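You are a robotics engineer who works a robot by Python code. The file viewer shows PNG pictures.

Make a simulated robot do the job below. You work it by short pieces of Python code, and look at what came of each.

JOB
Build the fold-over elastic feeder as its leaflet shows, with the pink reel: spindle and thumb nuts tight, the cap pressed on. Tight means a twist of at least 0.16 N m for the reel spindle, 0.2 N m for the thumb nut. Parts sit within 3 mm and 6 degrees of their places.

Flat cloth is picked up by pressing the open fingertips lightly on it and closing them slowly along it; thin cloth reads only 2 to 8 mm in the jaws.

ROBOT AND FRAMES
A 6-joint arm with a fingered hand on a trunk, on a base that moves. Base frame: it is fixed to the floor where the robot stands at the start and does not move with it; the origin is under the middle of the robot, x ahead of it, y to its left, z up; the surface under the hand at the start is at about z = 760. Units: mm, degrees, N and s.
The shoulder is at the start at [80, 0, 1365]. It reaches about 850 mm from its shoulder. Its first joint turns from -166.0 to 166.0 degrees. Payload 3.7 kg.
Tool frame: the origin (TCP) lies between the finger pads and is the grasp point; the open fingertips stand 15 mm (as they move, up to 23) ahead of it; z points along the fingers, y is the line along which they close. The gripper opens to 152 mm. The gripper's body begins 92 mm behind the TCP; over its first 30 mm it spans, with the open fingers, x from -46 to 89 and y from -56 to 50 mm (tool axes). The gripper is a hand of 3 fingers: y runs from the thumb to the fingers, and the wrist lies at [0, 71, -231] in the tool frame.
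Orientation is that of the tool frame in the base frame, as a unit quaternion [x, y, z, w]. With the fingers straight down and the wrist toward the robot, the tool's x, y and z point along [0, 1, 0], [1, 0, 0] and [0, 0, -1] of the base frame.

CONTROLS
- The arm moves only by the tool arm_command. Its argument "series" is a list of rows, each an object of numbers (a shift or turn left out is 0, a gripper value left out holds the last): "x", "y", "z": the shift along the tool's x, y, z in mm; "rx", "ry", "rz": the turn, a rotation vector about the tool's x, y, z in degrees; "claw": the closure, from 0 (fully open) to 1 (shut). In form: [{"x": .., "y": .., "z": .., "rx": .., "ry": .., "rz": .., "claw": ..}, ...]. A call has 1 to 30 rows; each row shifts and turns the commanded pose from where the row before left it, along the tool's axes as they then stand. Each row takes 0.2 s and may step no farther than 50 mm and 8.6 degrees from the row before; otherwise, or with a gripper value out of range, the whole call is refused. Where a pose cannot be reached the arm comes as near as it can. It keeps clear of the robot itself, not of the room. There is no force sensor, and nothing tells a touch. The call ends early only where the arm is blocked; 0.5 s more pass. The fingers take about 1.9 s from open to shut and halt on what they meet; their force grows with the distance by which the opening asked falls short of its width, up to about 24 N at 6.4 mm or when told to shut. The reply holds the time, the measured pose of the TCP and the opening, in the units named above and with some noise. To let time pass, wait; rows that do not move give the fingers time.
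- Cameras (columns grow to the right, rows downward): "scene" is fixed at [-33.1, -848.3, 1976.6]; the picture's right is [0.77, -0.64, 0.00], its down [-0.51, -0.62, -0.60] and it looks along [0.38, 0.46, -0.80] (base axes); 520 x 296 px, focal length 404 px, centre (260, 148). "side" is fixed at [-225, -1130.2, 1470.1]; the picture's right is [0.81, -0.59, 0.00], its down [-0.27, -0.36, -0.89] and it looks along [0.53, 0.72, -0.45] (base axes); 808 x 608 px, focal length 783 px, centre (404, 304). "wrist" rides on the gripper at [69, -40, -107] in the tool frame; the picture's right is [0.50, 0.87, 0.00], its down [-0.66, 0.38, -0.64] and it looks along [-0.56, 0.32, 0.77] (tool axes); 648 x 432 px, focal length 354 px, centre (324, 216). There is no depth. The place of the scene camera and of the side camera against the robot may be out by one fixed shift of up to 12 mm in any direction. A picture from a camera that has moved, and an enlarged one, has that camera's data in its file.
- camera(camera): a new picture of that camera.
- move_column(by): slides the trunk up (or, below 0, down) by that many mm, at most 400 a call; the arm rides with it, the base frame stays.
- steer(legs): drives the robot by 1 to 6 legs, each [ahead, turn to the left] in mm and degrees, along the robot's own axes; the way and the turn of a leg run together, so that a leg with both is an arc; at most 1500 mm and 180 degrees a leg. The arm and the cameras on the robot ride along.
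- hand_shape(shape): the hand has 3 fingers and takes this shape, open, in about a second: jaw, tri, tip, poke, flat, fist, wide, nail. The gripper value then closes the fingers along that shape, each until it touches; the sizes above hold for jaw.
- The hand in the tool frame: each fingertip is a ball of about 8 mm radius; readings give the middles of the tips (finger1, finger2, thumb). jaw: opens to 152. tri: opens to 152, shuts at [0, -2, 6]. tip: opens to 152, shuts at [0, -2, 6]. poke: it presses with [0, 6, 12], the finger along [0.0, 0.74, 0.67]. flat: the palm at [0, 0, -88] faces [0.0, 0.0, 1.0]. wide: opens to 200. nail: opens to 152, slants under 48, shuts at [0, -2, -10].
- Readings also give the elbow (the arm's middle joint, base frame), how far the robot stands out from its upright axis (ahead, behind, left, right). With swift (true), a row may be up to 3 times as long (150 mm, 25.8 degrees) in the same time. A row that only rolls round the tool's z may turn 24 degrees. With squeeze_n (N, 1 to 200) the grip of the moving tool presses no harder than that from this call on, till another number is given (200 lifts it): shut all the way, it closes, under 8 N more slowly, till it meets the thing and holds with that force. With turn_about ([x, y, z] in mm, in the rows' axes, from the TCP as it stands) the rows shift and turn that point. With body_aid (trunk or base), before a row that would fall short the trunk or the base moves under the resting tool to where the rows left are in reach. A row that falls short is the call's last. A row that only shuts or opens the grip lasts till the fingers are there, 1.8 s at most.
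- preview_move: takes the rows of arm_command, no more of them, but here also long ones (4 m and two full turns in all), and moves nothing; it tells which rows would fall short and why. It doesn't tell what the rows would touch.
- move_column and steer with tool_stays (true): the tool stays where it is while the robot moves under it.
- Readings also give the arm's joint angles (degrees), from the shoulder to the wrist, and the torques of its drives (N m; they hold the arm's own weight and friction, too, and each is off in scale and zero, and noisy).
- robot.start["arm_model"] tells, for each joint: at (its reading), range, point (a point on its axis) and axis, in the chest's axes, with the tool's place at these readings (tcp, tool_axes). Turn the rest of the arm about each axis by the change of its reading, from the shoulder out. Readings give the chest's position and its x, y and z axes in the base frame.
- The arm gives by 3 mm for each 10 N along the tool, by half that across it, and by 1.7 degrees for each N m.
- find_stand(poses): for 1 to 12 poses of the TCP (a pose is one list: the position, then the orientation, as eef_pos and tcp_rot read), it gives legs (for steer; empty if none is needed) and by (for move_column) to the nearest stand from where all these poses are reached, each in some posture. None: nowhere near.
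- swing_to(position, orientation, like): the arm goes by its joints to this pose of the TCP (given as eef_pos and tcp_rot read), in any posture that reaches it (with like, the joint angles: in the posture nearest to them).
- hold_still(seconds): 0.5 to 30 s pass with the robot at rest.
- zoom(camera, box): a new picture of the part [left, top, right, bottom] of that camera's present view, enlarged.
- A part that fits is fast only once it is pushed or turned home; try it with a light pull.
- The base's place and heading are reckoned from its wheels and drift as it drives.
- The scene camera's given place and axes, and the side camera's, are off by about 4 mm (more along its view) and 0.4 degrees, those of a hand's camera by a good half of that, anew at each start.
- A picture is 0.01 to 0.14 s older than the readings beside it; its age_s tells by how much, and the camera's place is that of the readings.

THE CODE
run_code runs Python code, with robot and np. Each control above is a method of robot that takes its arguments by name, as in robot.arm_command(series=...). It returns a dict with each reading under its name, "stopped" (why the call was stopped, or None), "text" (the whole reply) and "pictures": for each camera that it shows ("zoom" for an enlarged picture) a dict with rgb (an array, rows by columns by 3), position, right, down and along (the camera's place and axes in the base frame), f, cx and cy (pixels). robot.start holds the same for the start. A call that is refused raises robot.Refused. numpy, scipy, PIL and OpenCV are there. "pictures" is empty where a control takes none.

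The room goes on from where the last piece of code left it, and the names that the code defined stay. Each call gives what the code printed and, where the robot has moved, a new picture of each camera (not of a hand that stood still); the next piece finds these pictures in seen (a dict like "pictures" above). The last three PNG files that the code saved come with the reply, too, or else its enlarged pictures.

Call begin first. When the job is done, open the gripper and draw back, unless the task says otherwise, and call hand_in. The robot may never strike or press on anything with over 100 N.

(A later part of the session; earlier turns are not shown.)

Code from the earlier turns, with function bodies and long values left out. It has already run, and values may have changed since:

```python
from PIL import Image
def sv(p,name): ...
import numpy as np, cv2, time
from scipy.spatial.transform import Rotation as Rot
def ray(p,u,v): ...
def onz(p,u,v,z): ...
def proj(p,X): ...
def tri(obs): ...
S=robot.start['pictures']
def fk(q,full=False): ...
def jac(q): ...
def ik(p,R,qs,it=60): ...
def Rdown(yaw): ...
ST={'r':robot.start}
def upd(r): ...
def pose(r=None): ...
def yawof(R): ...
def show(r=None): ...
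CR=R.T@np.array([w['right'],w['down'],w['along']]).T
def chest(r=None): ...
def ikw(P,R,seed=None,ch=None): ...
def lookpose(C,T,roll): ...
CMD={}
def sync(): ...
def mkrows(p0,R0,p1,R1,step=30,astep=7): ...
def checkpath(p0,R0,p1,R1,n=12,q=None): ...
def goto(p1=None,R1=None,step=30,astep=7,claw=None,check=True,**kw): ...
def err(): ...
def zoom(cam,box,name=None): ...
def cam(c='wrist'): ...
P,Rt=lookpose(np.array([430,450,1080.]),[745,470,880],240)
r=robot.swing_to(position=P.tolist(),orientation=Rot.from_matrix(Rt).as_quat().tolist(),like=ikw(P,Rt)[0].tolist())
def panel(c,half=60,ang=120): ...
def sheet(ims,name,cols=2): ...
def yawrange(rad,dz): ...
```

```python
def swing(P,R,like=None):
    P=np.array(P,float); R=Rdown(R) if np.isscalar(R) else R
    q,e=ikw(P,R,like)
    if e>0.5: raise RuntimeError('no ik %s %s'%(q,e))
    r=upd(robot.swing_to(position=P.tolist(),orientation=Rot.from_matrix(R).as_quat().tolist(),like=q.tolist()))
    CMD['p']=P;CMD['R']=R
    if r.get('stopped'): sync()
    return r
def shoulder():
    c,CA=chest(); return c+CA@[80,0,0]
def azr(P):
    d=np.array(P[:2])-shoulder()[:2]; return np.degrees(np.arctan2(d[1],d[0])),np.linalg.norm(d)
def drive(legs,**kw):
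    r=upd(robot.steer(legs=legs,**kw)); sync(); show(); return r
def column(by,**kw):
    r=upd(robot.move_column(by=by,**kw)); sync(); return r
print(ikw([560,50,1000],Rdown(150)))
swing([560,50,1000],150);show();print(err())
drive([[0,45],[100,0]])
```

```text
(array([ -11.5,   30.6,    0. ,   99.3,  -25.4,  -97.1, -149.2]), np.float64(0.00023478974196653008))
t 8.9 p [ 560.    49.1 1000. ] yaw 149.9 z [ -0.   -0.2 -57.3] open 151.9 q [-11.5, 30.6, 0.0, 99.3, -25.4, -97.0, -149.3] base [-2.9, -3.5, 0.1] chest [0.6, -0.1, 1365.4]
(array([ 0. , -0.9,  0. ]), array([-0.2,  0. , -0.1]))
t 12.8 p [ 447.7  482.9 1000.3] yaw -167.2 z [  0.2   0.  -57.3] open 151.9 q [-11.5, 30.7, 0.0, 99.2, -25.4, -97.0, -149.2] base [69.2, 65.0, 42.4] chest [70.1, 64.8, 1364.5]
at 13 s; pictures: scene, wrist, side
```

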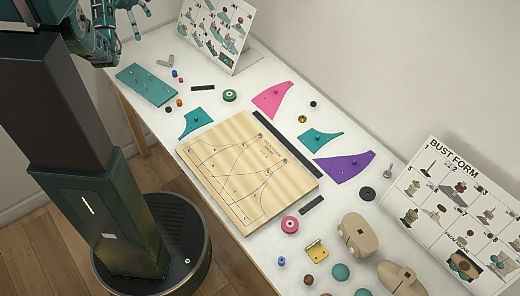

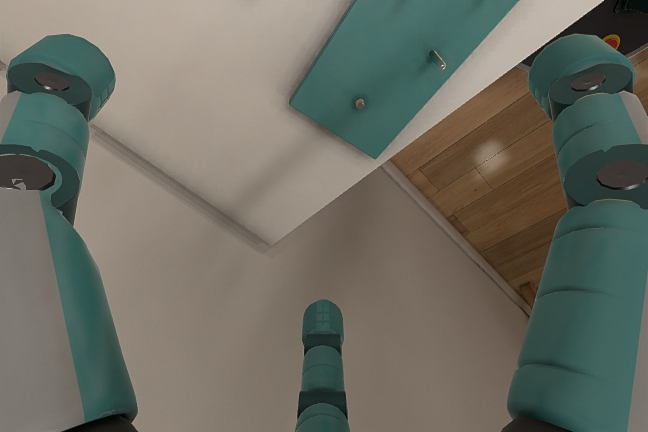

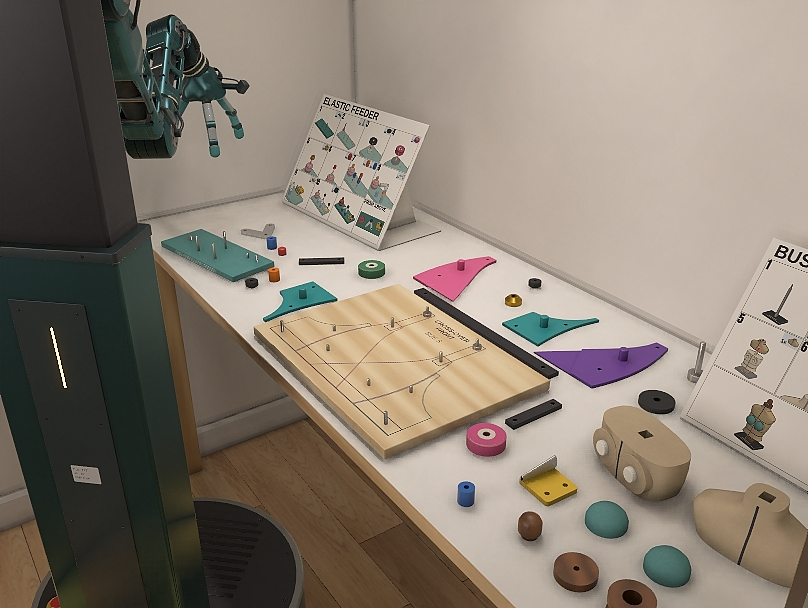

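```python
print([onz(seen['scene'],*a,250)[:2] for a in [(135,287),(170,273),(102,255)]])
def mosaic(box=(108,0,540,288),k=3,c='wrist',W=648,H=432):
    # tiles of W/k x H/k px
    tw,th=W/k,H/k
    nx=int(round((box[2]-box[0])/tw));ny=int(round((box[3]-box[1])/th))
    out=None
    for j in range(ny):
        for i in range(nx):
            z=zoom(c,[box[0]+i*tw,box[1]+j*th,box[0]+(i+1)*tw,box[1]+(j+1)*th])
            h,w=z['rgb'].shape[:2]
            if out is None: out=dict(z);out['rgb']=np.zeros((h*ny,w*nx,3),np.uint8)
            out['rgb'][j*h:(j+1)*h,i*w:(i+1)*w]=z['rgb']
    out['pose']=pose()
    return out
az,rr=azr([410,470]);print(az,rr)
goto([430,450,900],az+150);show();print(err())
V=[mosaic()]
print({a:b for a,b in V[0].items() if a!='rgb'},V[0]['rgb'].shape)
sv(V[0],'z1.png')
```

```text
[array([-84.9, -76.4]), array([  62. , -119.2]), array([-128.6,  143.4])]
51.30652065858723 449.6493259241028
t 14.0 p [432.5 447.9 900.8] yaw -158.8 z [ -0.   -0.3 -57.3] open 151.9 q [-9.5, 17.2, 0.0, 98.4, -19.7, -80.6, -152.1] base [69.2, 65.0, 42.4] chest [71.4, 66.1, 1366.0]
(array([ 2.5, -2.1,  0.8]), array([-0.2,  0. , -0.1]))
{'position': array([ 495. ,  397.7, 1006.7]), 'right': array([-0.6, -0.8,  0. ]), 'down': array([-0.6,  0.5,  0.6]), 'along': array([-0.5,  0.4, -0.8]), 'f': 1060.4, 'cx': 648.0, 'cy': 648.0, 'age_s': 0.032, 'pose': (array([432.5, 447.9, 900.8]), array([[ 0.4, -0.9, -0. ],
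       [-0.9, -0.4, -0. ],
       [ 0. ,  0. , -1. ]]))} (864, 1296, 3)
at 14 s; pictures: scene, wrist, side, z1.png
```

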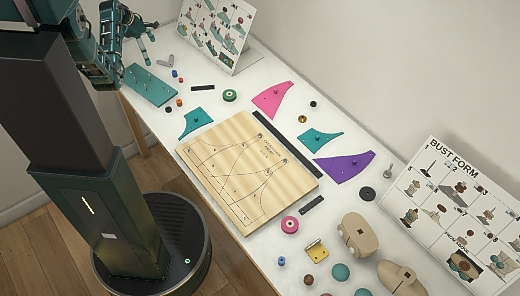

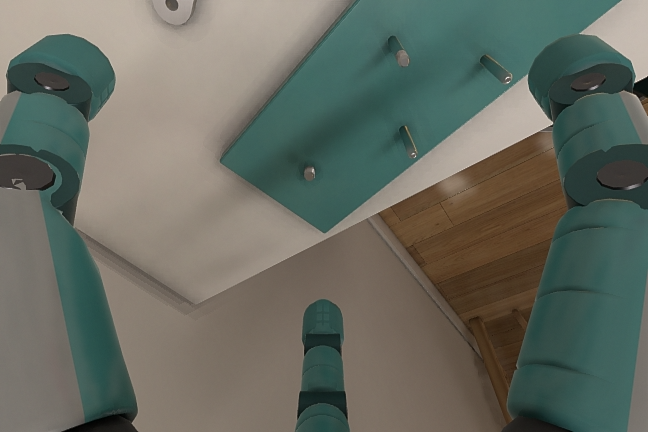

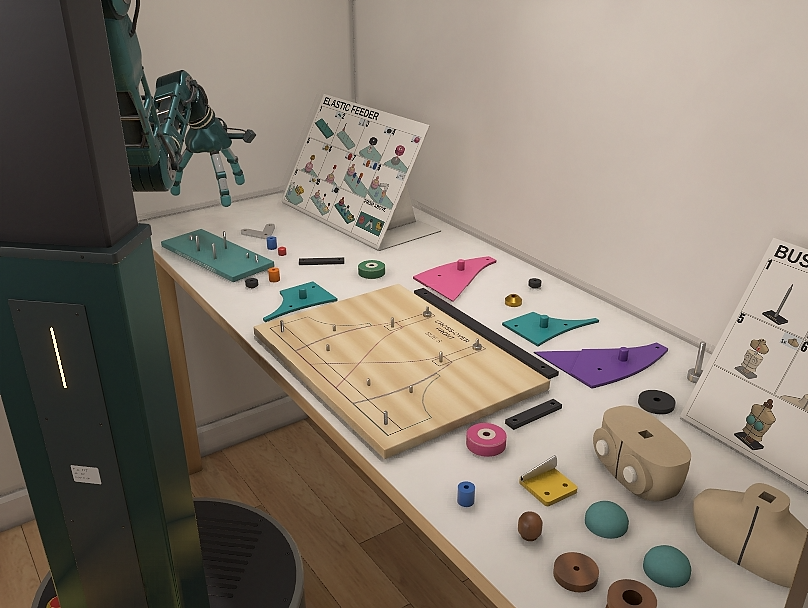

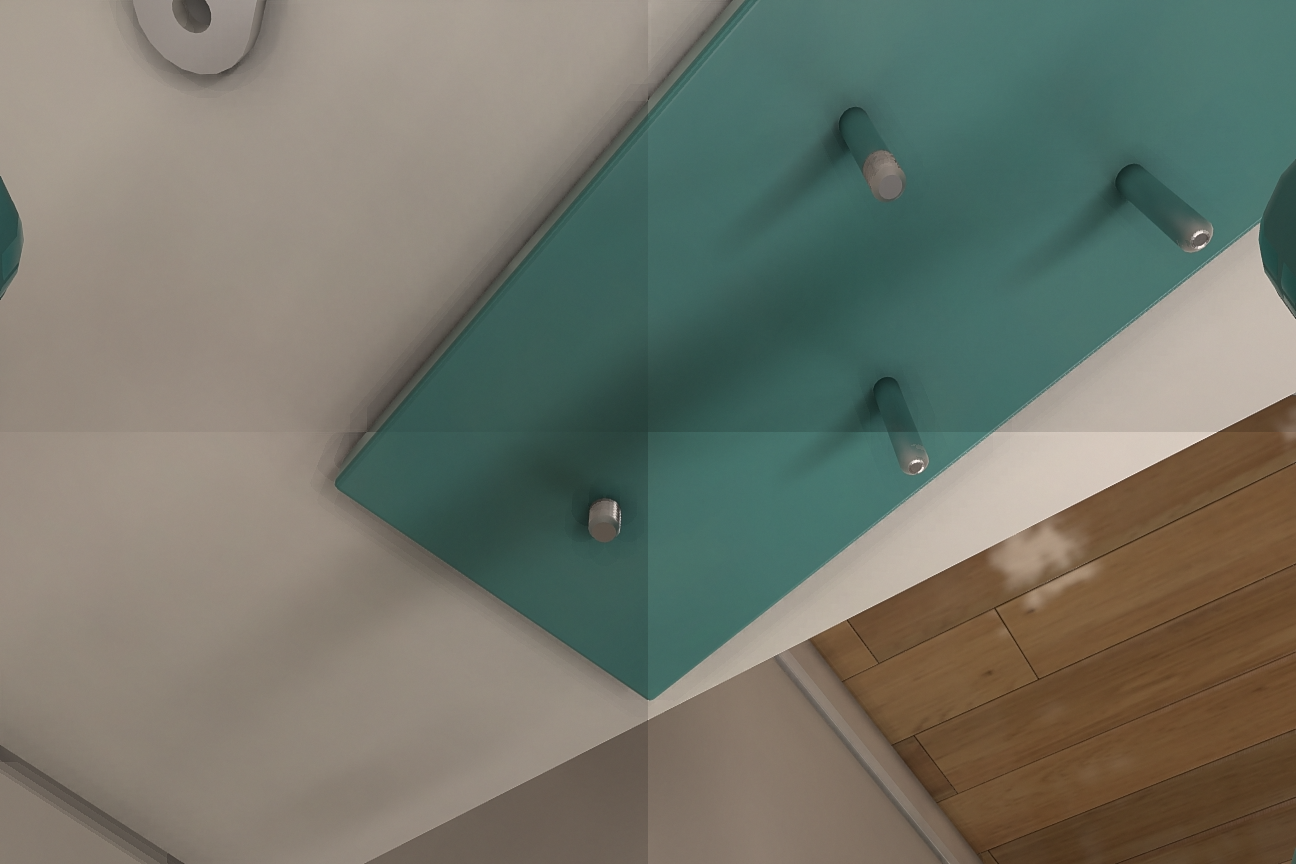

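```python
np.set_printoptions(precision=2,suppress=True,linewidth=160)
for i in range(3):
    upd(robot.arm_command(series=[{'x':0}])); print(err(),ST['r']['chest position'])
def rel(d,w=(0,0,0),**kw):
    p,R=pose(); dd=R.T@np.array(d,float); ww=R.T@np.array(w,float)
    return upd(robot.arm_command(series=[dict(x=dd[0],y=dd[1],z=dd[2],rx=ww[0],ry=ww[1],rz=ww[2])],**kw))
for i in range(4):
    e,w=err(); rel(-e,-w); print('corr',err(),ST['r']['chest position'])
for d in ([0.3,0,0],[0.3,0,0],[0.3,0,0],[-0.3,0,0],[-0.3,0,0],[-0.3,0,0],[0,0.3,0],[0,0.3,0],[0,-0.3,0],[0,-0.3,0],[0,0,-1],[0,0,-1],[0,0,1],[0,0,1]):
    rel(d); print(d,err(),ST['r']['time_s'])
```

```text
(array([ 2.4, -1.6,  0.6]), array([-0.25,  0.03, -0.12])) [71.7, 66.2, 1366.7]
(array([ 2.3, -1.8,  0.9]), array([-0.25,  0.03, -0.21])) [71.5, 65.7, 1366.7]
(array([ 2.4, -1.6,  0.9]), array([-0.25,  0.03, -0.21])) [71.6, 66.0, 1366.7]
corr (array([-1.9,  1.1, -0.1]), array([0.16, 0.03, 0.2 ])) [71.5, 65.8, 1366.7]
corr (array([ 1. ,  1. , -0.4]), array([0.16, 0.03, 0.04])) [71.6, 65.9, 1366.7]
corr (array([ 0.5, -0.2, -0.9]), array([0.16, 0.03, 0.04])) [71.6, 65.9, 1366.7]
corr (array([-1.8, -1. ,  0.9]), array([-0.35,  0.1 , -0.28])) [71.6, 66.1, 1366.7]
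[0.3, 0, 0] (array([-1.7, -1.2,  1.1]), array([-0.32, -0.06, -0.28])) 17.4
[0.3, 0, 0] (array([-0.1, -0.6,  0.3]), array([-0.16, -0.03, -0.28])) 18.0
[0.3, 0, 0] (array([-0.1, -0.5,  0.3]), array([-0.16, -0.03, -0.28])) 18.3
[-0.3, 0, 0] (array([-2. , -0.1,  1.4]), array([-0.35,  0.1 , -0.28])) 18.7
[-0.3, 0, 0] (array([-2. , -0.1,  1.4]), array([-0.35,  0.1 , -0.28])) 19.0
[-0.3, 0, 0] (array([-1.7,  0. ,  1.3]), array([-0.35,  0.1 , -0.28])) 19.5
[0, 0.3, 0] (array([-1.5, -0.6,  1.5]), array([-0.35,  0.1 , -0.28])) 19.9
[0, 0.3, 0] (array([-0.9,  0.8, -0.6]), array([-0.16, -0.03, -0.28])) 20.4
[0, -0.3, 0] (array([-1. ,  0.8, -0.8]), array([-0.16, -0.03, -0.28])) 20.7
[0, -0.3, 0] (array([-1.2, -0.5, -0.2]), array([-0.35,  0.1 , -0.28])) 21.2
[0, 0, -1] (array([-2.1, -1.5, -0.2]), array([-0.16, -0.03, -0.28])) 21.6
[0, 0, -1] (array([-2.2, -0.4, -1.5]), array([-0.16, -0.03, -0.28])) 22.0
[0, 0, 1] (array([-1.4, -1.3, -1.5]), array([-0.35,  0.1 , -0.28])) 22.5
[0, 0, 1] (array([-1.3, -1.7,  0. ]), array([-0.35,  0.1 , -0.28])) 23.1
at 23 s; pictures: scene, wrist, side
```

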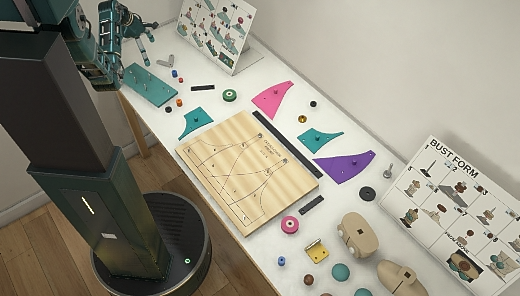

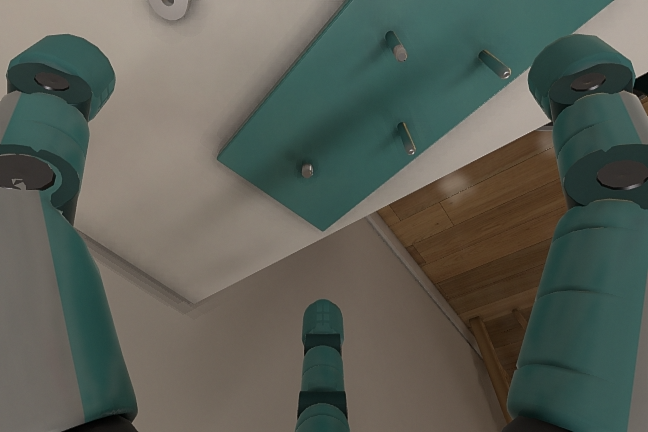

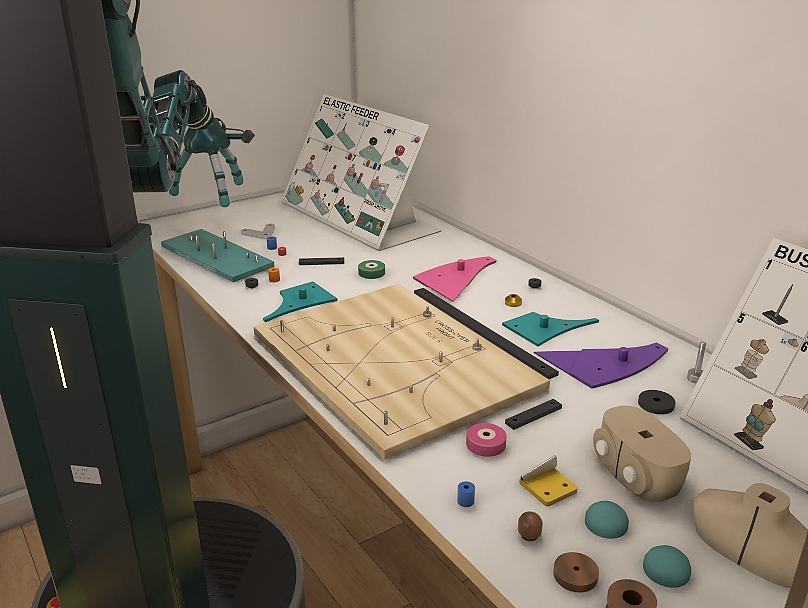

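```python
def camerr(box=(280,150,334,186),z=792):
    p=zoom('wrist',box); g=cv2.cvtColor(p['rgb'],cv2.COLOR_RGB2GRAY).astype(np.float32)
    return p,g
box=(254,135,362,207)
p0,g0=camerr(box)
c0=np.round(proj(p0,onz(p0,324,216,792))).astype(int)
tm=g0[216-70:216+70,324-70:324+70]
def track():
    p,g=camerr(box); m=cv2.matchTemplate(g,tm,cv2.TM_CCOEFF_NORMED);_,mx,_,l=cv2.minMaxLoc(m)
    return onz(p,l[0]+70,l[1]+70,792)[:2]-onz(p0,324,216,792)[:2]
P0=pose()[0]; cum=np.zeros(3)
def log(tag):
    print(tag,'cmd',cum,'meas',pose()[0]-P0,'rot',err()[1],'stud shift',track(),ST['r']['joint angles'],ST['r']['time_s'])
for i in range(3): upd(robot.hold_still(seconds=1)); log('hold')
for d in [[0.5,0,0]]*6+[[-0.5,0,0]]*6:
    rel(d);cum+=d;log('step'); 
    upd(robot.hold_still(seconds=1)); log('   h')
```

```text
hold cmd [0. 0. 0.] meas [0.1 0.1 0.1] rot [-0.16 -0.03 -0.28] stud shift [-0.09  0.13] [-9.9, 16.9, 0.0, 98.8, -20.0, -80.9, -151.7] 24.1
hold cmd [0. 0. 0.] meas [0.  0.1 0. ] rot [-0.32 -0.06 -0.28] stud shift [-0.05  0.07] [-9.9, 16.9, 0.0, 98.8, -20.0, -80.9, -151.7] 25.1
hold cmd [0. 0. 0.] meas [0.  0.1 0. ] rot [-0.32 -0.06 -0.28] stud shift [-0.05  0.07] [-9.9, 16.9, 0.0, 98.8, -20.0, -80.9, -151.7] 26.1
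step cmd [0.5 0.  0. ] meas [0.  0.1 0. ] rot [-0.16 -0.03 -0.28] stud shift [-0.05  0.07] [-9.9, 16.9, 0.0, 98.8, -20.0, -80.9, -151.7] 26.4
   h cmd [0.5 0.  0. ] meas [0.  0.1 0. ] rot [-0.16 -0.03 -0.28] stud shift [-0.05  0.07] [-9.9, 16.9, 0.0, 98.8, -20.0, -80.9, -151.7] 27.4
step cmd [1. 0. 0.] meas [ 1.   0.8 -1.2] rot [-0.16 -0.03 -0.28] stud shift [-2.01  0.38] [-9.7, 17.1, 0.0, 98.6, -19.9, -80.8, -151.8] 28.1
   h cmd [1. 0. 0.] meas [-0.1  2.9  0.9] rot [-0.35  0.1  -0.28] stud shift [-0.81  0.62] [-9.8, 17.0, 0.0, 98.7, -19.9, -80.8, -151.7] 29.1
step cmd [1.5 0.  0. ] meas [ 1.1 -0.7  0.4] rot [-0.35  0.1  -0.28] stud shift [-0.72  0.91] [-9.7, 17.0, 0.0, 98.8, -19.8, -80.9, -151.9] 29.6
   h cmd [1.5 0.  0. ] meas [ 1.2 -0.7  0.6] rot [-0.16 -0.03 -0.28] stud shift [-0.61  0.91] [-9.7, 17.0, 0.0, 98.8, -19.8, -80.9, -151.9] 30.6
step cmd [2. 0. 0.] meas [1.3 1.  2.5] rot [-0.16 -0.03 -0.28] stud shift [-0.74  0.89] [-9.6, 17.2, 0.0, 98.6, -19.8, -80.8, -151.9] 31.0
   h cmd [2. 0. 0.] meas [1.3 1.  2.4] rot [-0.16 -0.03 -0.28] stud shift [-0.72  0.82] [-9.6, 17.2, 0.0, 98.6, -19.8, -80.8, -151.9] 32.0
step cmd [2.5 0.  0. ] meas [3.5 2.7 1.2] rot [-0.16 -0.03 -0.28] stud shift [-1.97  1.04] [-9.5, 17.3, 0.0, 98.3, -19.7, -80.7, -152.0] 32.5
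   h cmd [2.5 0.  0. ] meas [3.5 2.6 1.1] rot [-0.16 -0.03 -0.28] stud shift [-1.98  0.97] [-9.5, 17.3, 0.0, 98.3, -19.7, -80.7, -152.0] 33.5
step cmd [3. 0. 0.] meas [ 2.5  0.6 -0.1] rot [-0.35  0.1  -0.28] stud shift [1.06 1.44] [-9.5, 17.1, 0.0, 98.4, -19.8, -80.6, -152.0] 34.0
   h cmd [3. 0. 0.] meas [2.6 0.7 0.1] rot [-0.16 -0.03 -0.28] stud shift [1.   1.36] [-9.5, 17.1, 0.0, 98.4, -19.8, -80.6, -151.9] 35.0
step cmd [2.5 0.  0. ] meas [2.6 0.7 0.1] rot [-0.16 -0.03 -0.28] stud shift [1.   1.29] [-9.5, 17.1, 0.0, 98.4, -19.8, -80.6, -151.9] 35.3
   h cmd [2.5 0.  0. ] meas [2.6 0.7 0.1] rot [-0.32 -0.06 -0.28] stud shift [1.   1.26] [-9.5, 17.1, 0.0, 98.4, -19.8, -80.6, -151.9] 36.3
step cmd [2. 0. 0.] meas [ 1.2 -0.1 -0.4] rot [-0.35  0.1  -0.28] stud shift [-0.39  0.87] [-9.7, 17.0, 0.0, 98.8, -19.8, -80.9, -151.9] 36.8
   h cmd [2. 0. 0.] meas [ 1.3 -0.1 -0.4] rot [-0.35  0.1  -0.28] stud shift [-0.38  0.87] [-9.7, 17.0, 0.0, 98.7, -19.8, -80.9, -151.9] 37.8
step cmd [1.5 0.  0. ] meas [ 1.3 -0.1 -0.4] rot [-0.16 -0.03 -0.28] stud shift [-0.43  0.92] [-9.7, 17.0, 0.0, 98.7, -19.8, -80.9, -151.9] 38.1
   h cmd [1.5 0.  0. ] meas [ 1.3 -0.1 -0.4] rot [-0.35  0.1  -0.28] stud shift [-0.31  0.96] [-9.7, 17.0, 0.0, 98.7, -19.8, -80.9, -151.9] 39.1
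step cmd [1. 0. 0.] meas [ 0.3  1.2 -0.5] rot [-0.16 -0.03 -0.28] stud shift [ 0.31 -0.06] [-9.8, 17.0, 0.0, 98.7, -19.9, -80.9, -151.8] 39.6
   h cmd [1. 0. 0.] meas [ 0.3  1.2 -0.4] rot [-0.16 -0.03 -0.28] stud shift [0.31 0.06] [-9.8, 17.0, 0.0, 98.7, -19.9, -80.9, -151.8] 40.6
step cmd [0.5 0.  0. ] meas [-1.2  0.4  0.9] rot [-0.16 -0.03 -0.28] stud shift [-0.92  1.53] [-10.0, 16.9, 0.0, 98.9, -20.0, -81.0, -151.6] 41.1
   h cmd [0.5 0.  0. ] meas [-1.2  0.4  0.9] rot [-0.25  0.03 -0.28] stud shift [-0.71  1.52] [-10.0, 16.9, 0.0, 98.9, -20.0, -81.0, -151.6] 42.1
step cmd [0. 0. 0.] meas [-1.2  0.4  0.9] rot [-0.16 -0.03 -0.28] stud shift [-0.71  1.52] [-10.0, 16.9, 0.0, 98.9, -20.0, -81.0, -151.6] 42.4
   h cmd [0. 0. 0.] meas [-1.2  0.4  0.9] rot [-0.35  0.1  -0.28] stud shift [-0.71  1.52] [-10.0, 16.9, 0.0, 98.9, -20.0, -81.0, -151.6] 43.4
at 43 s; pictures: scene, wrist, side, 111_zoom.png, 113_zoom.png, 115_zoom.png
```

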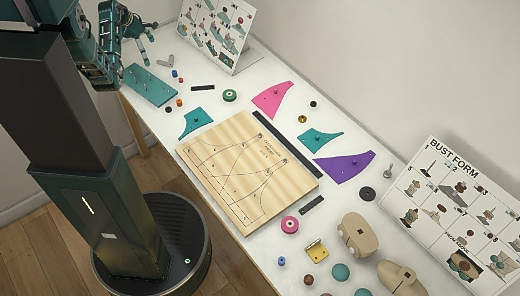

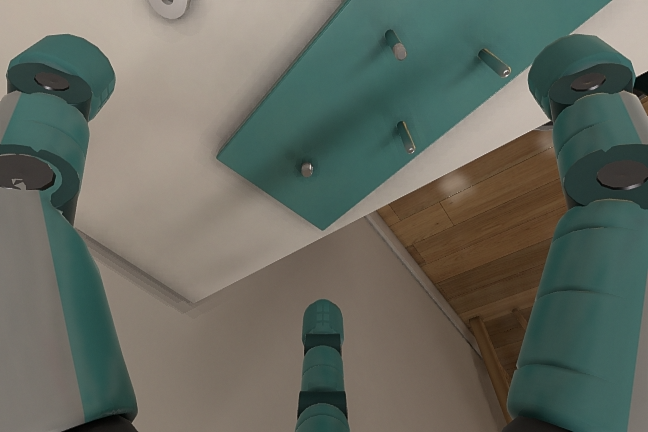

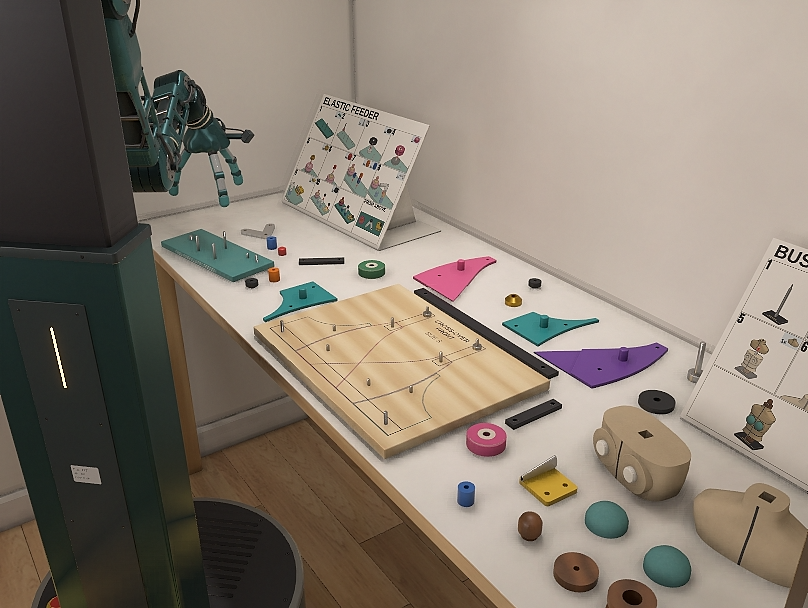

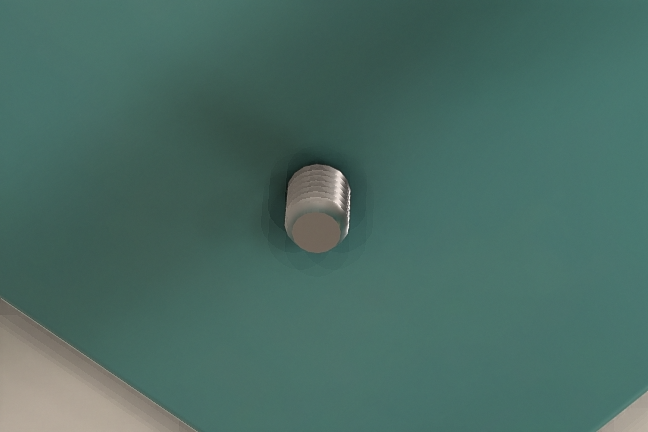

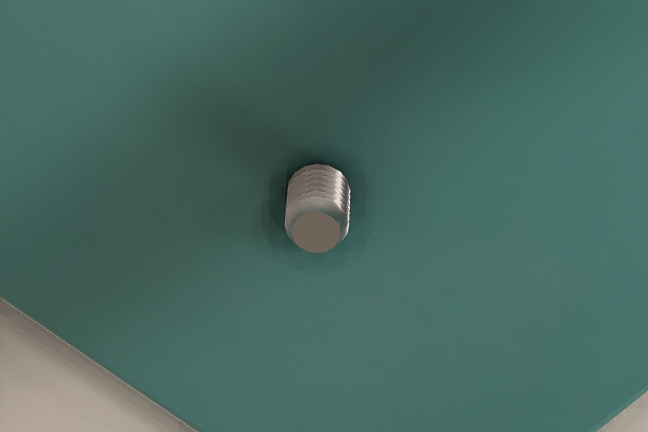

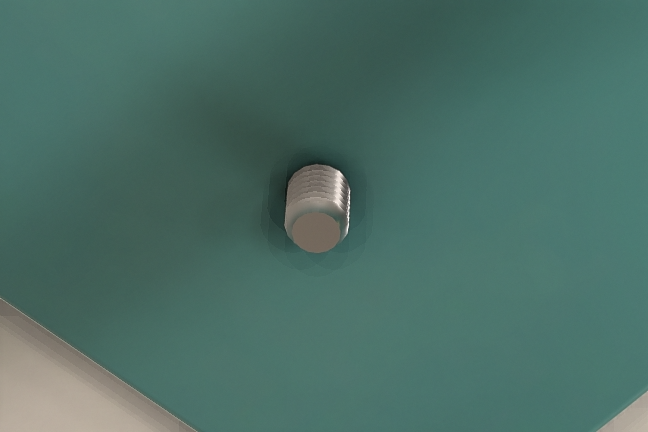

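```python
p0,g0=camerr(box); tm=g0[216-70:216+70,324-70:324+70]
P0=pose()[0]; cum=np.zeros(3)
def log(tag):
    p,g=camerr(box); m=cv2.matchTemplate(g,tm,cv2.TM_CCOEFF_NORMED);_,mx,_,l=cv2.minMaxLoc(m)
    true=-(onz(p0,l[0]+70,l[1]+70,792)[:2]-onz(p0,324,216,792)[:2])
    w=np.degrees(Rot.from_matrix(np.array([p['right'],p['down'],p['along']]).T@np.array([p0['right'],p0['down'],p0['along']])).as_rotvec())
    print(tag,'cmd',cum,'img',true,'eef',pose()[0]-P0,'cam',p['position']-p0['position'],w,'chest',ST['r']['chest position'])
for d in [[0.5,0,0]]*6+[[-0.5,0,0]]*6+[[0,1,0]]*3+[[0,-1,0]]*3+[[0,0,-3],[0,0,3],[10,0,0],[-10,0,0],[-10,0,0],[10,0,0]]:
    rel(d);cum+=d;upd(robot.hold_still(seconds=0.5)); log('')
sv(p0,'z1.png')
```

```text
cmd [0.5 0.  0. ] img [ 0.75 -0.64] eef [ 1.   0.  -0.7] cam [ 0.8 -1.1 -0.2] [-0.13  0.03  0.1 ] chest [71.6, 65.9, 1366.7]
 cmd [1. 0. 0.] img [ 1.61 -1.38] eef [ 2.7 -0.9 -0.6] cam [ 2.1 -0.4 -0.9] [-0.09  0.05  0.16] chest [71.6, 65.9, 1366.7]
 cmd [1.5 0.  0. ] img [1.46 0.01] eef [ 2.8  0.2 -0.8] cam [ 2.7 -1.6  0.3] [-0.06  0.01  0.12] chest [71.6, 65.9, 1366.7]
 cmd [2. 0. 0.] img [2.9 0.2] eef [ 4.2  0.7 -0.5] cam [ 2.4 -0.1  0.7] [-0.15 -0.01  0.06] chest [71.5, 65.9, 1366.7]
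 cmd [2.5 0.  0. ] img [ 1.79 -0.27] eef [ 3.2  0.4 -0.9] cam [ 2.2 -0.3  0.2] [-0.15  0.07  0.06] chest [71.6, 65.9, 1366.7]
 cmd [3. 0. 0.] img [2.57 0.48] eef [2.8 1.1 0.7] cam [ 3.  -1.4  0.2] [-0.14  0.02  0.11] chest [71.6, 65.8, 1366.7]
 cmd [2.5 0.  0. ] img [2.57 0.48] eef [2.7 1.  0.6] cam [ 3.  -1.4  0.1] [-0.15  0.03  0.11] chest [71.6, 65.9, 1366.7]
 cmd [2. 0. 0.] img [ 2.51 -0.73] eef [ 2.7 -0.1 -0.9] cam [ 2.7 -1.8 -0.3] [-0.17  0.    0.09] chest [71.6, 65.9, 1366.7]
 cmd [1.5 0.  0. ] img [ 2.33 -0.73] eef [ 2.4 -0.5 -0.8] cam [ 2.3 -2.2 -0.3] [-0.17 -0.    0.08] chest [71.6, 65.9, 1366.7]
 cmd [1. 0. 0.] img [ 1.72 -1.48] eef [ 2.7  0.7 -1.1] cam [ 2.2 -2.1 -0.2] [-0.15  0.09  0.15] chest [71.6, 65.9, 1366.7]
 cmd [0.5 0.  0. ] img [ 0.9  -0.46] eef [ 1.5  0.3 -1.7] cam [ 0.7 -0.8 -0.3] [-0.13  0.    0.21] chest [71.6, 65.9, 1366.7]
 cmd [0. 0. 0.] img [ 0.9  -0.46] eef [ 1.5  0.3 -1.7] cam [ 0.7 -0.8 -0.3] [-0.13  0.    0.21] chest [71.6, 65.9, 1366.7]
 cmd [0. 1. 0.] img [1.16 1.21] eef [ 1.9  2.2 -0.7] cam [ 1.1  0.3 -0.6] [-0.07 -0.05  0.04] chest [71.6, 65.9, 1366.7]
 cmd [0. 2. 0.] img [1.09 1.11] eef [ 1.8  2.1 -0.8] cam [ 1.   0.3 -0.6] [-0.07 -0.05  0.04] chest [71.6, 65.9, 1366.7]
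 cmd [0. 3. 0.] img [0.73 1.57] eef [1.  2.4 0.7] cam [ 0.9  1.7 -0.1] [-0.13  0.01  0.04] chest [71.6, 65.9, 1366.7]
 cmd [0. 2. 0.] img [0.73 1.57] eef [1.  2.4 0.7] cam [ 0.9  1.7 -0.1] [-0.13  0.01  0.04] chest [71.6, 65.9, 1366.7]
 cmd [0. 1. 0.] img [0.81 0.1 ] eef [ 1.2  0.6 -0.7] cam [ 1.6 -0.6 -1.5] [-0.1   0.01  0.12] chest [71.6, 65.9, 1366.7]
 cmd [0. 0. 0.] img [ 0.2  -0.65] eef [ 1.4  1.2 -0.3] cam [ 0.3 -2.2  0.1] [-0.08  0.05  0.08] chest [71.6, 65.9, 1366.7]
 cmd [ 0.  0. -3.] img [ 2.83 -1.47] eef [ 1.8  0.1 -3.1] cam [ 1.9 -1.8 -1.9] [-0.11 -0.03  0.06] chest [71.6, 65.9, 1366.7]
 cmd [0. 0. 0.] img [0.59 0.28] eef [ 0.7  0.7 -0.3] cam [ 0.7 -0.1 -1. ] [-0.12 -0.03  0.2 ] chest [71.6, 65.9, 1366.7]
 cmd [10.  0.  0.] img [9.65 0.05] eef [11.3 -0.2 -0.8] cam [10.4 -1.7  1.3] [-0.09 -0.    0.07] chest [71.8, 65.9, 1366.7]
 cmd [0. 0. 0.] img [0.26 0.09] eef [ 1.   1.6 -1.5] cam [ 0.6 -0.2  0.7] [-0.08  0.02  0.08] chest [71.6, 65.8, 1366.7]
 cmd [-10.   0.   0.] img [-8.28  0.77] eef [-7.8  2.   0.6] cam [-7.9 -0.4 -0.7] [-0.05 -0.02  0.08] chest [71.1, 64.9, 1365.8]
 cmd [0. 0. 0.] img [2.09 0.1 ] eef [ 2.2  2.4 -0.5] cam [ 2.3 -0.3  0.2] [-0.17 -0.06  0.12] chest [71.2, 65.6, 1365.3]
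at 67 s; pictures: scene, wrist, side, z1.png
```

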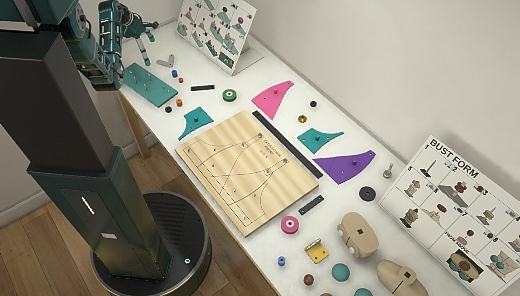

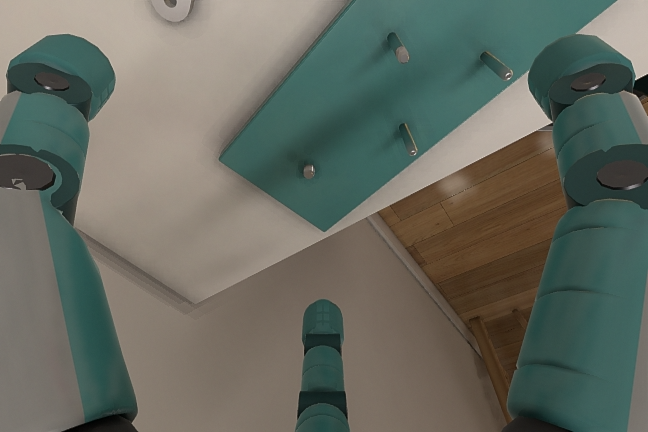

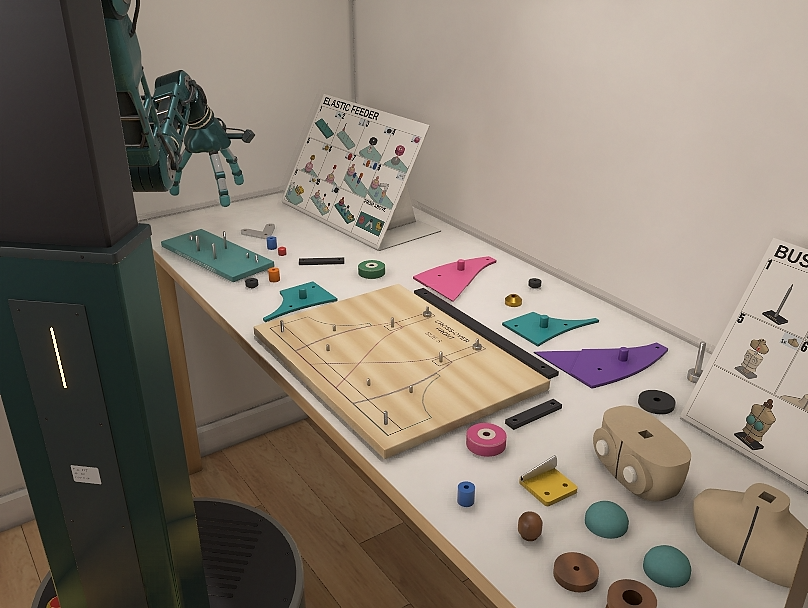

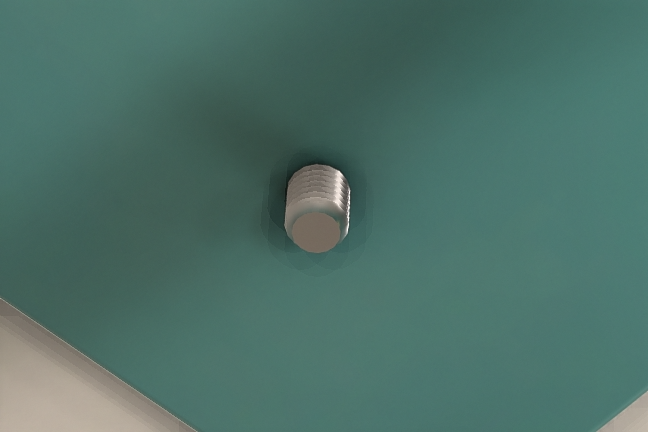

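```python
CT=np.array([69,-40,-107.])
def viewpos(T,yaw,z,uv=(324,130)):
    R=Rdown(yaw); d=R@CR@np.array([(uv[0]-324)/353.5,(uv[1]-216)/353.5,1]); cz=z+107
    C=np.array(T,float)-d*(T[2]-cz)/d[2]
    return C-R@CT
def settle(t=0.5): return upd(robot.hold_still(seconds=t))
CMD['p']=pose()[0]-[0.5,0.5,0]; CMD['R']=Rdown(az+150)
V=[]
T=[410,460,780]
for dy in (165,125,90):
    P=viewpos(T,az+dy,930); print(P,ikw(P,Rdown(az+dy),ST['r']['joint angles']))
    goto(P,az+dy);settle();print(err()); V.append(mosaic());V[-1]['cmd']=(CMD['p'].copy(),CMD['R'].copy())
    sv(V[-1],'v%d.png'%len(V))
```

```text
[454.34 441.2  930.  ] (array([  -3.59,   19.18,    0.  ,  102.15,   -6.46,  -81.8 , -171.42]), np.float64(0.00030254990186652297))
(array([-1.84, -0.7 ,  0.9 ]), array([-0.36,  0.05, -0.15]))
[431.89 417.1  930.  ] (array([  -9.85,   18.18,    0.  ,  103.74,  -32.49,  -95.83, -134.84]), np.float64(0.0001703122568799368))
(array([-0.39, -1.4 ,  1.1 ]), array([-0.32,  0.17, -0.12]))
[403.32 412.3  930.  ] (array([ -14.36,   21.39,    0.  ,   98.55,  -45.37, -115.  , -106.46]), np.float64(5.139258127043987))
(array([ 0.28,  0.3 , -1.  ]), array([-0.26,  0.  ,  1.26]))
at 72 s; pictures: scene, wrist, side, v1.png, v2.png, v3.png
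```

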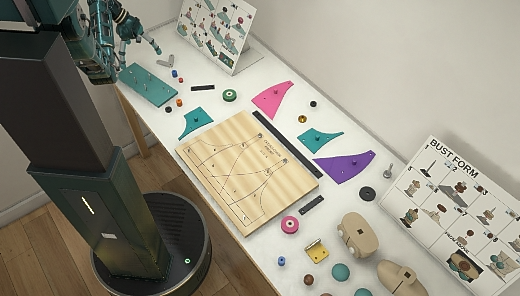

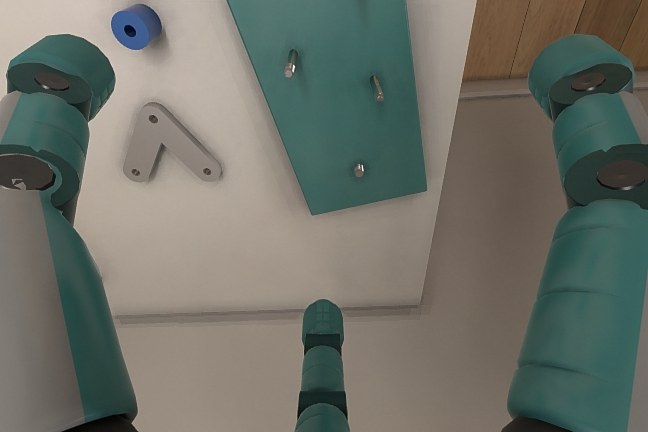

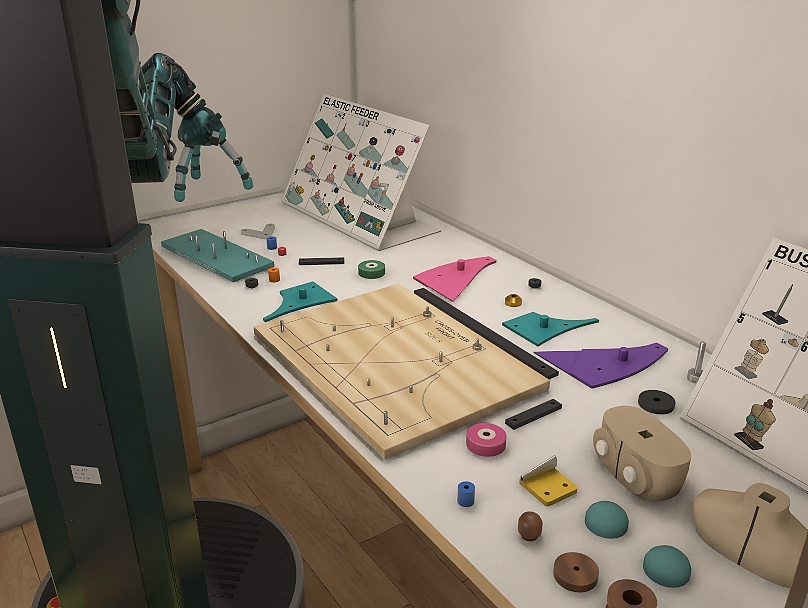

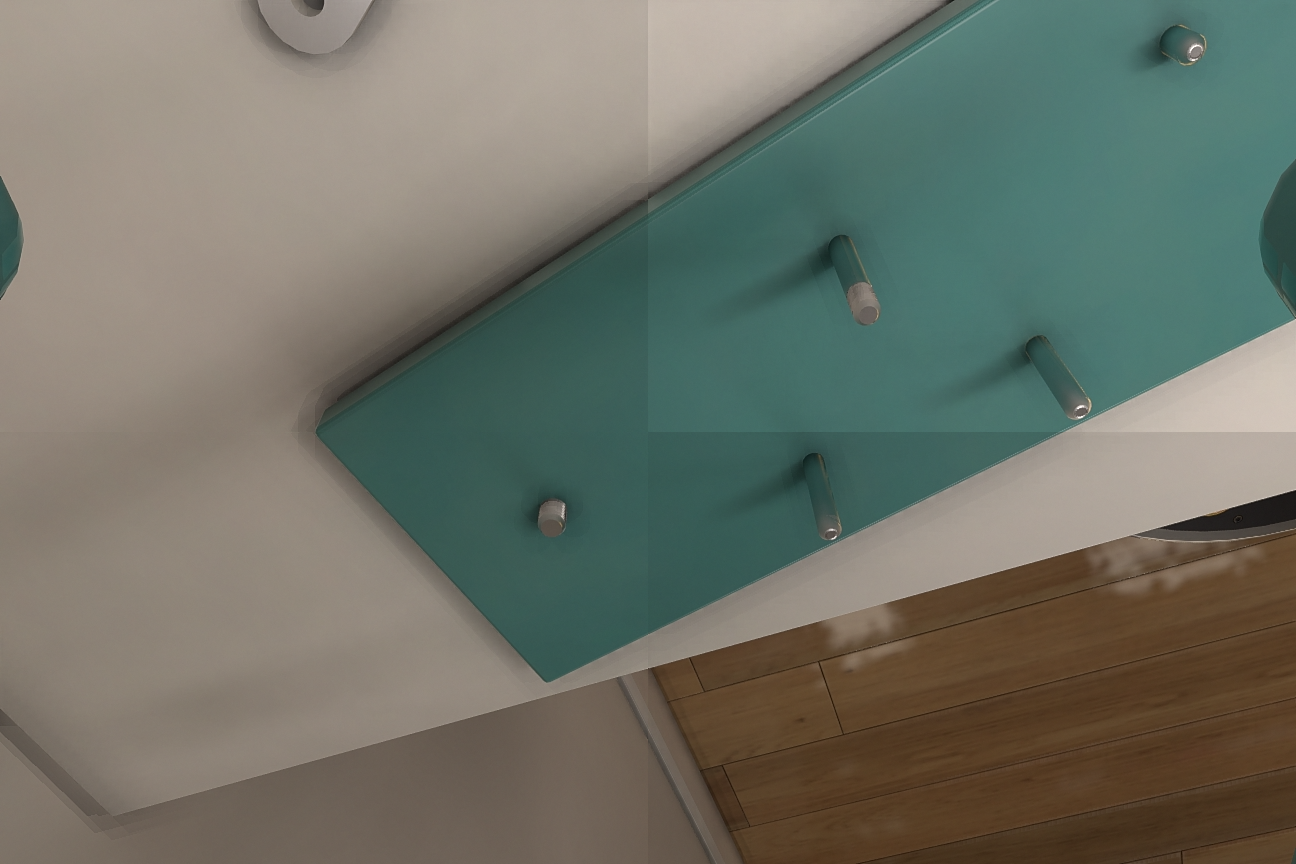

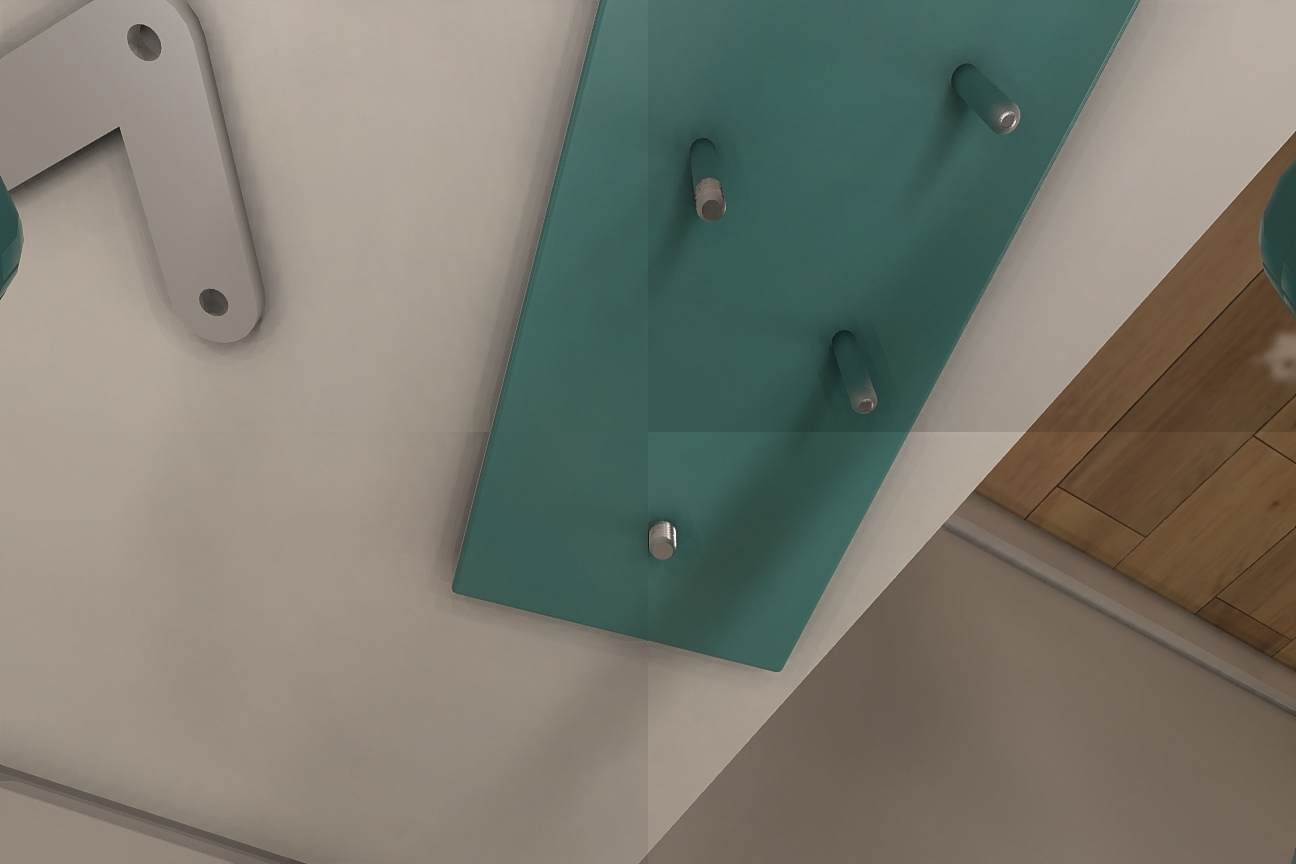

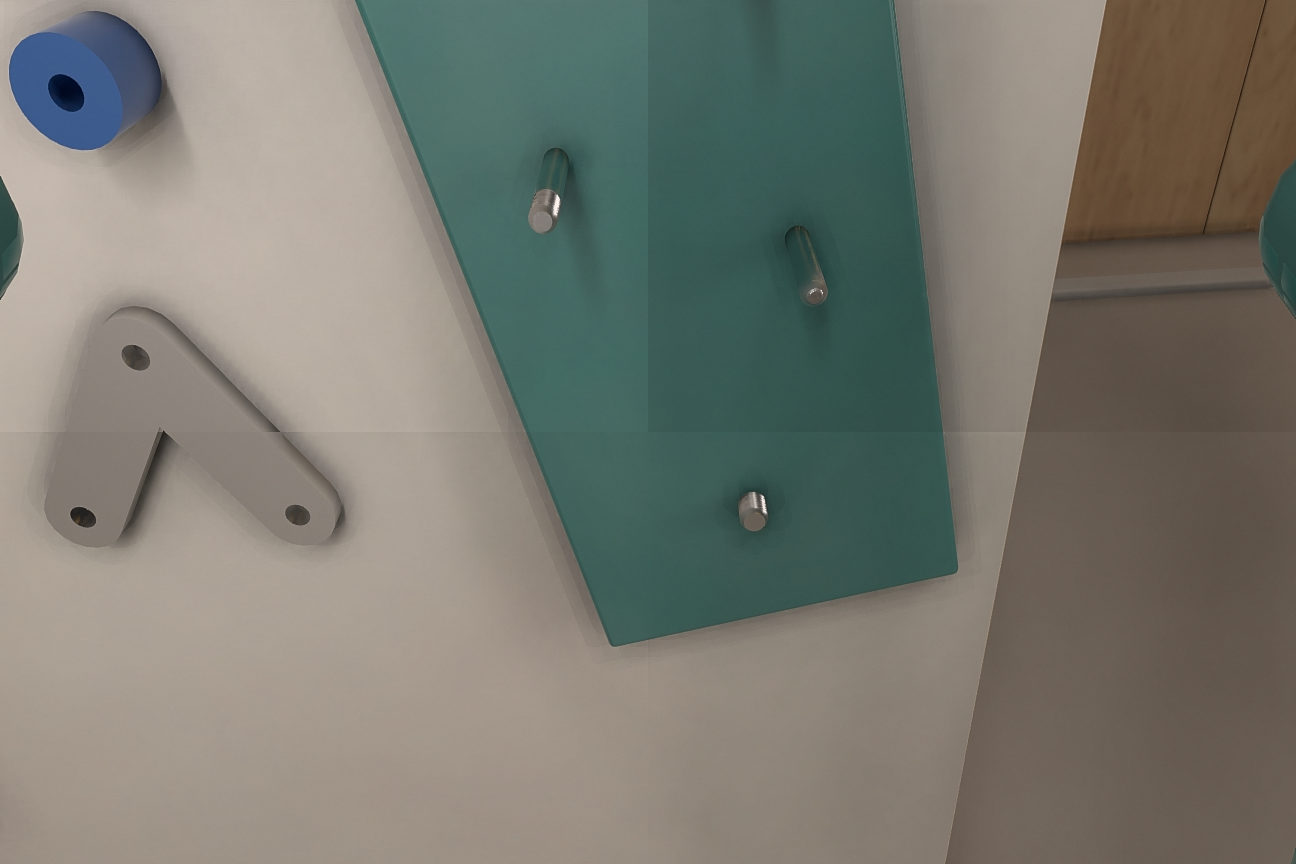

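```python
def snap(name=None,**kw):
    settle();v=mosaic(**kw);v['cmd']=(CMD['p'].copy(),CMD['R'].copy())
    if name: sv(v,name)
    return v
P=viewpos([450,380,780],az+125,960);print(P);goto(P,az+125);V.append(snap('v4.png'))
goto([430,430,1000],az+150)
swing([430,430,1000],az-150);show()
P=viewpos([450,400,780],az-150,960);print(P);goto(P,az-150);V.append(snap('v5.png'))
P=viewpos([430,420,780],az-105,950);print(P);goto(P,az-105);V.append(snap('v6.png'));show()
```

```text
[478.58 323.75 960.  ]
t 82.6 p [ 430.7  430.  1000.1] yaw -98.7 z [ -0.1   0.  -57.3] open 151.9 q [3.0, 23.6, 0.0, 112.3, 25.9, -102.6, 151.8] base [69.2, 65.0, 42.4] chest [71.4, 65.5, 1364.7]
[508.53 423.57 960.  ]
[452.74 473.48 950.  ]
t 86.4 p [451.8 474.9 949.7] yaw -53.9 z [  0.3  -0.1 -57.3] open 151.9 q [3.4, 33.6, 0.0, 81.6, 42.0, -106.9, 108.9] base [69.2, 65.0, 42.4] chest [70.7, 65.6, 1365.7]
at 86 s; pictures: scene, wrist, side, v4.png, v5.png, v6.png
```

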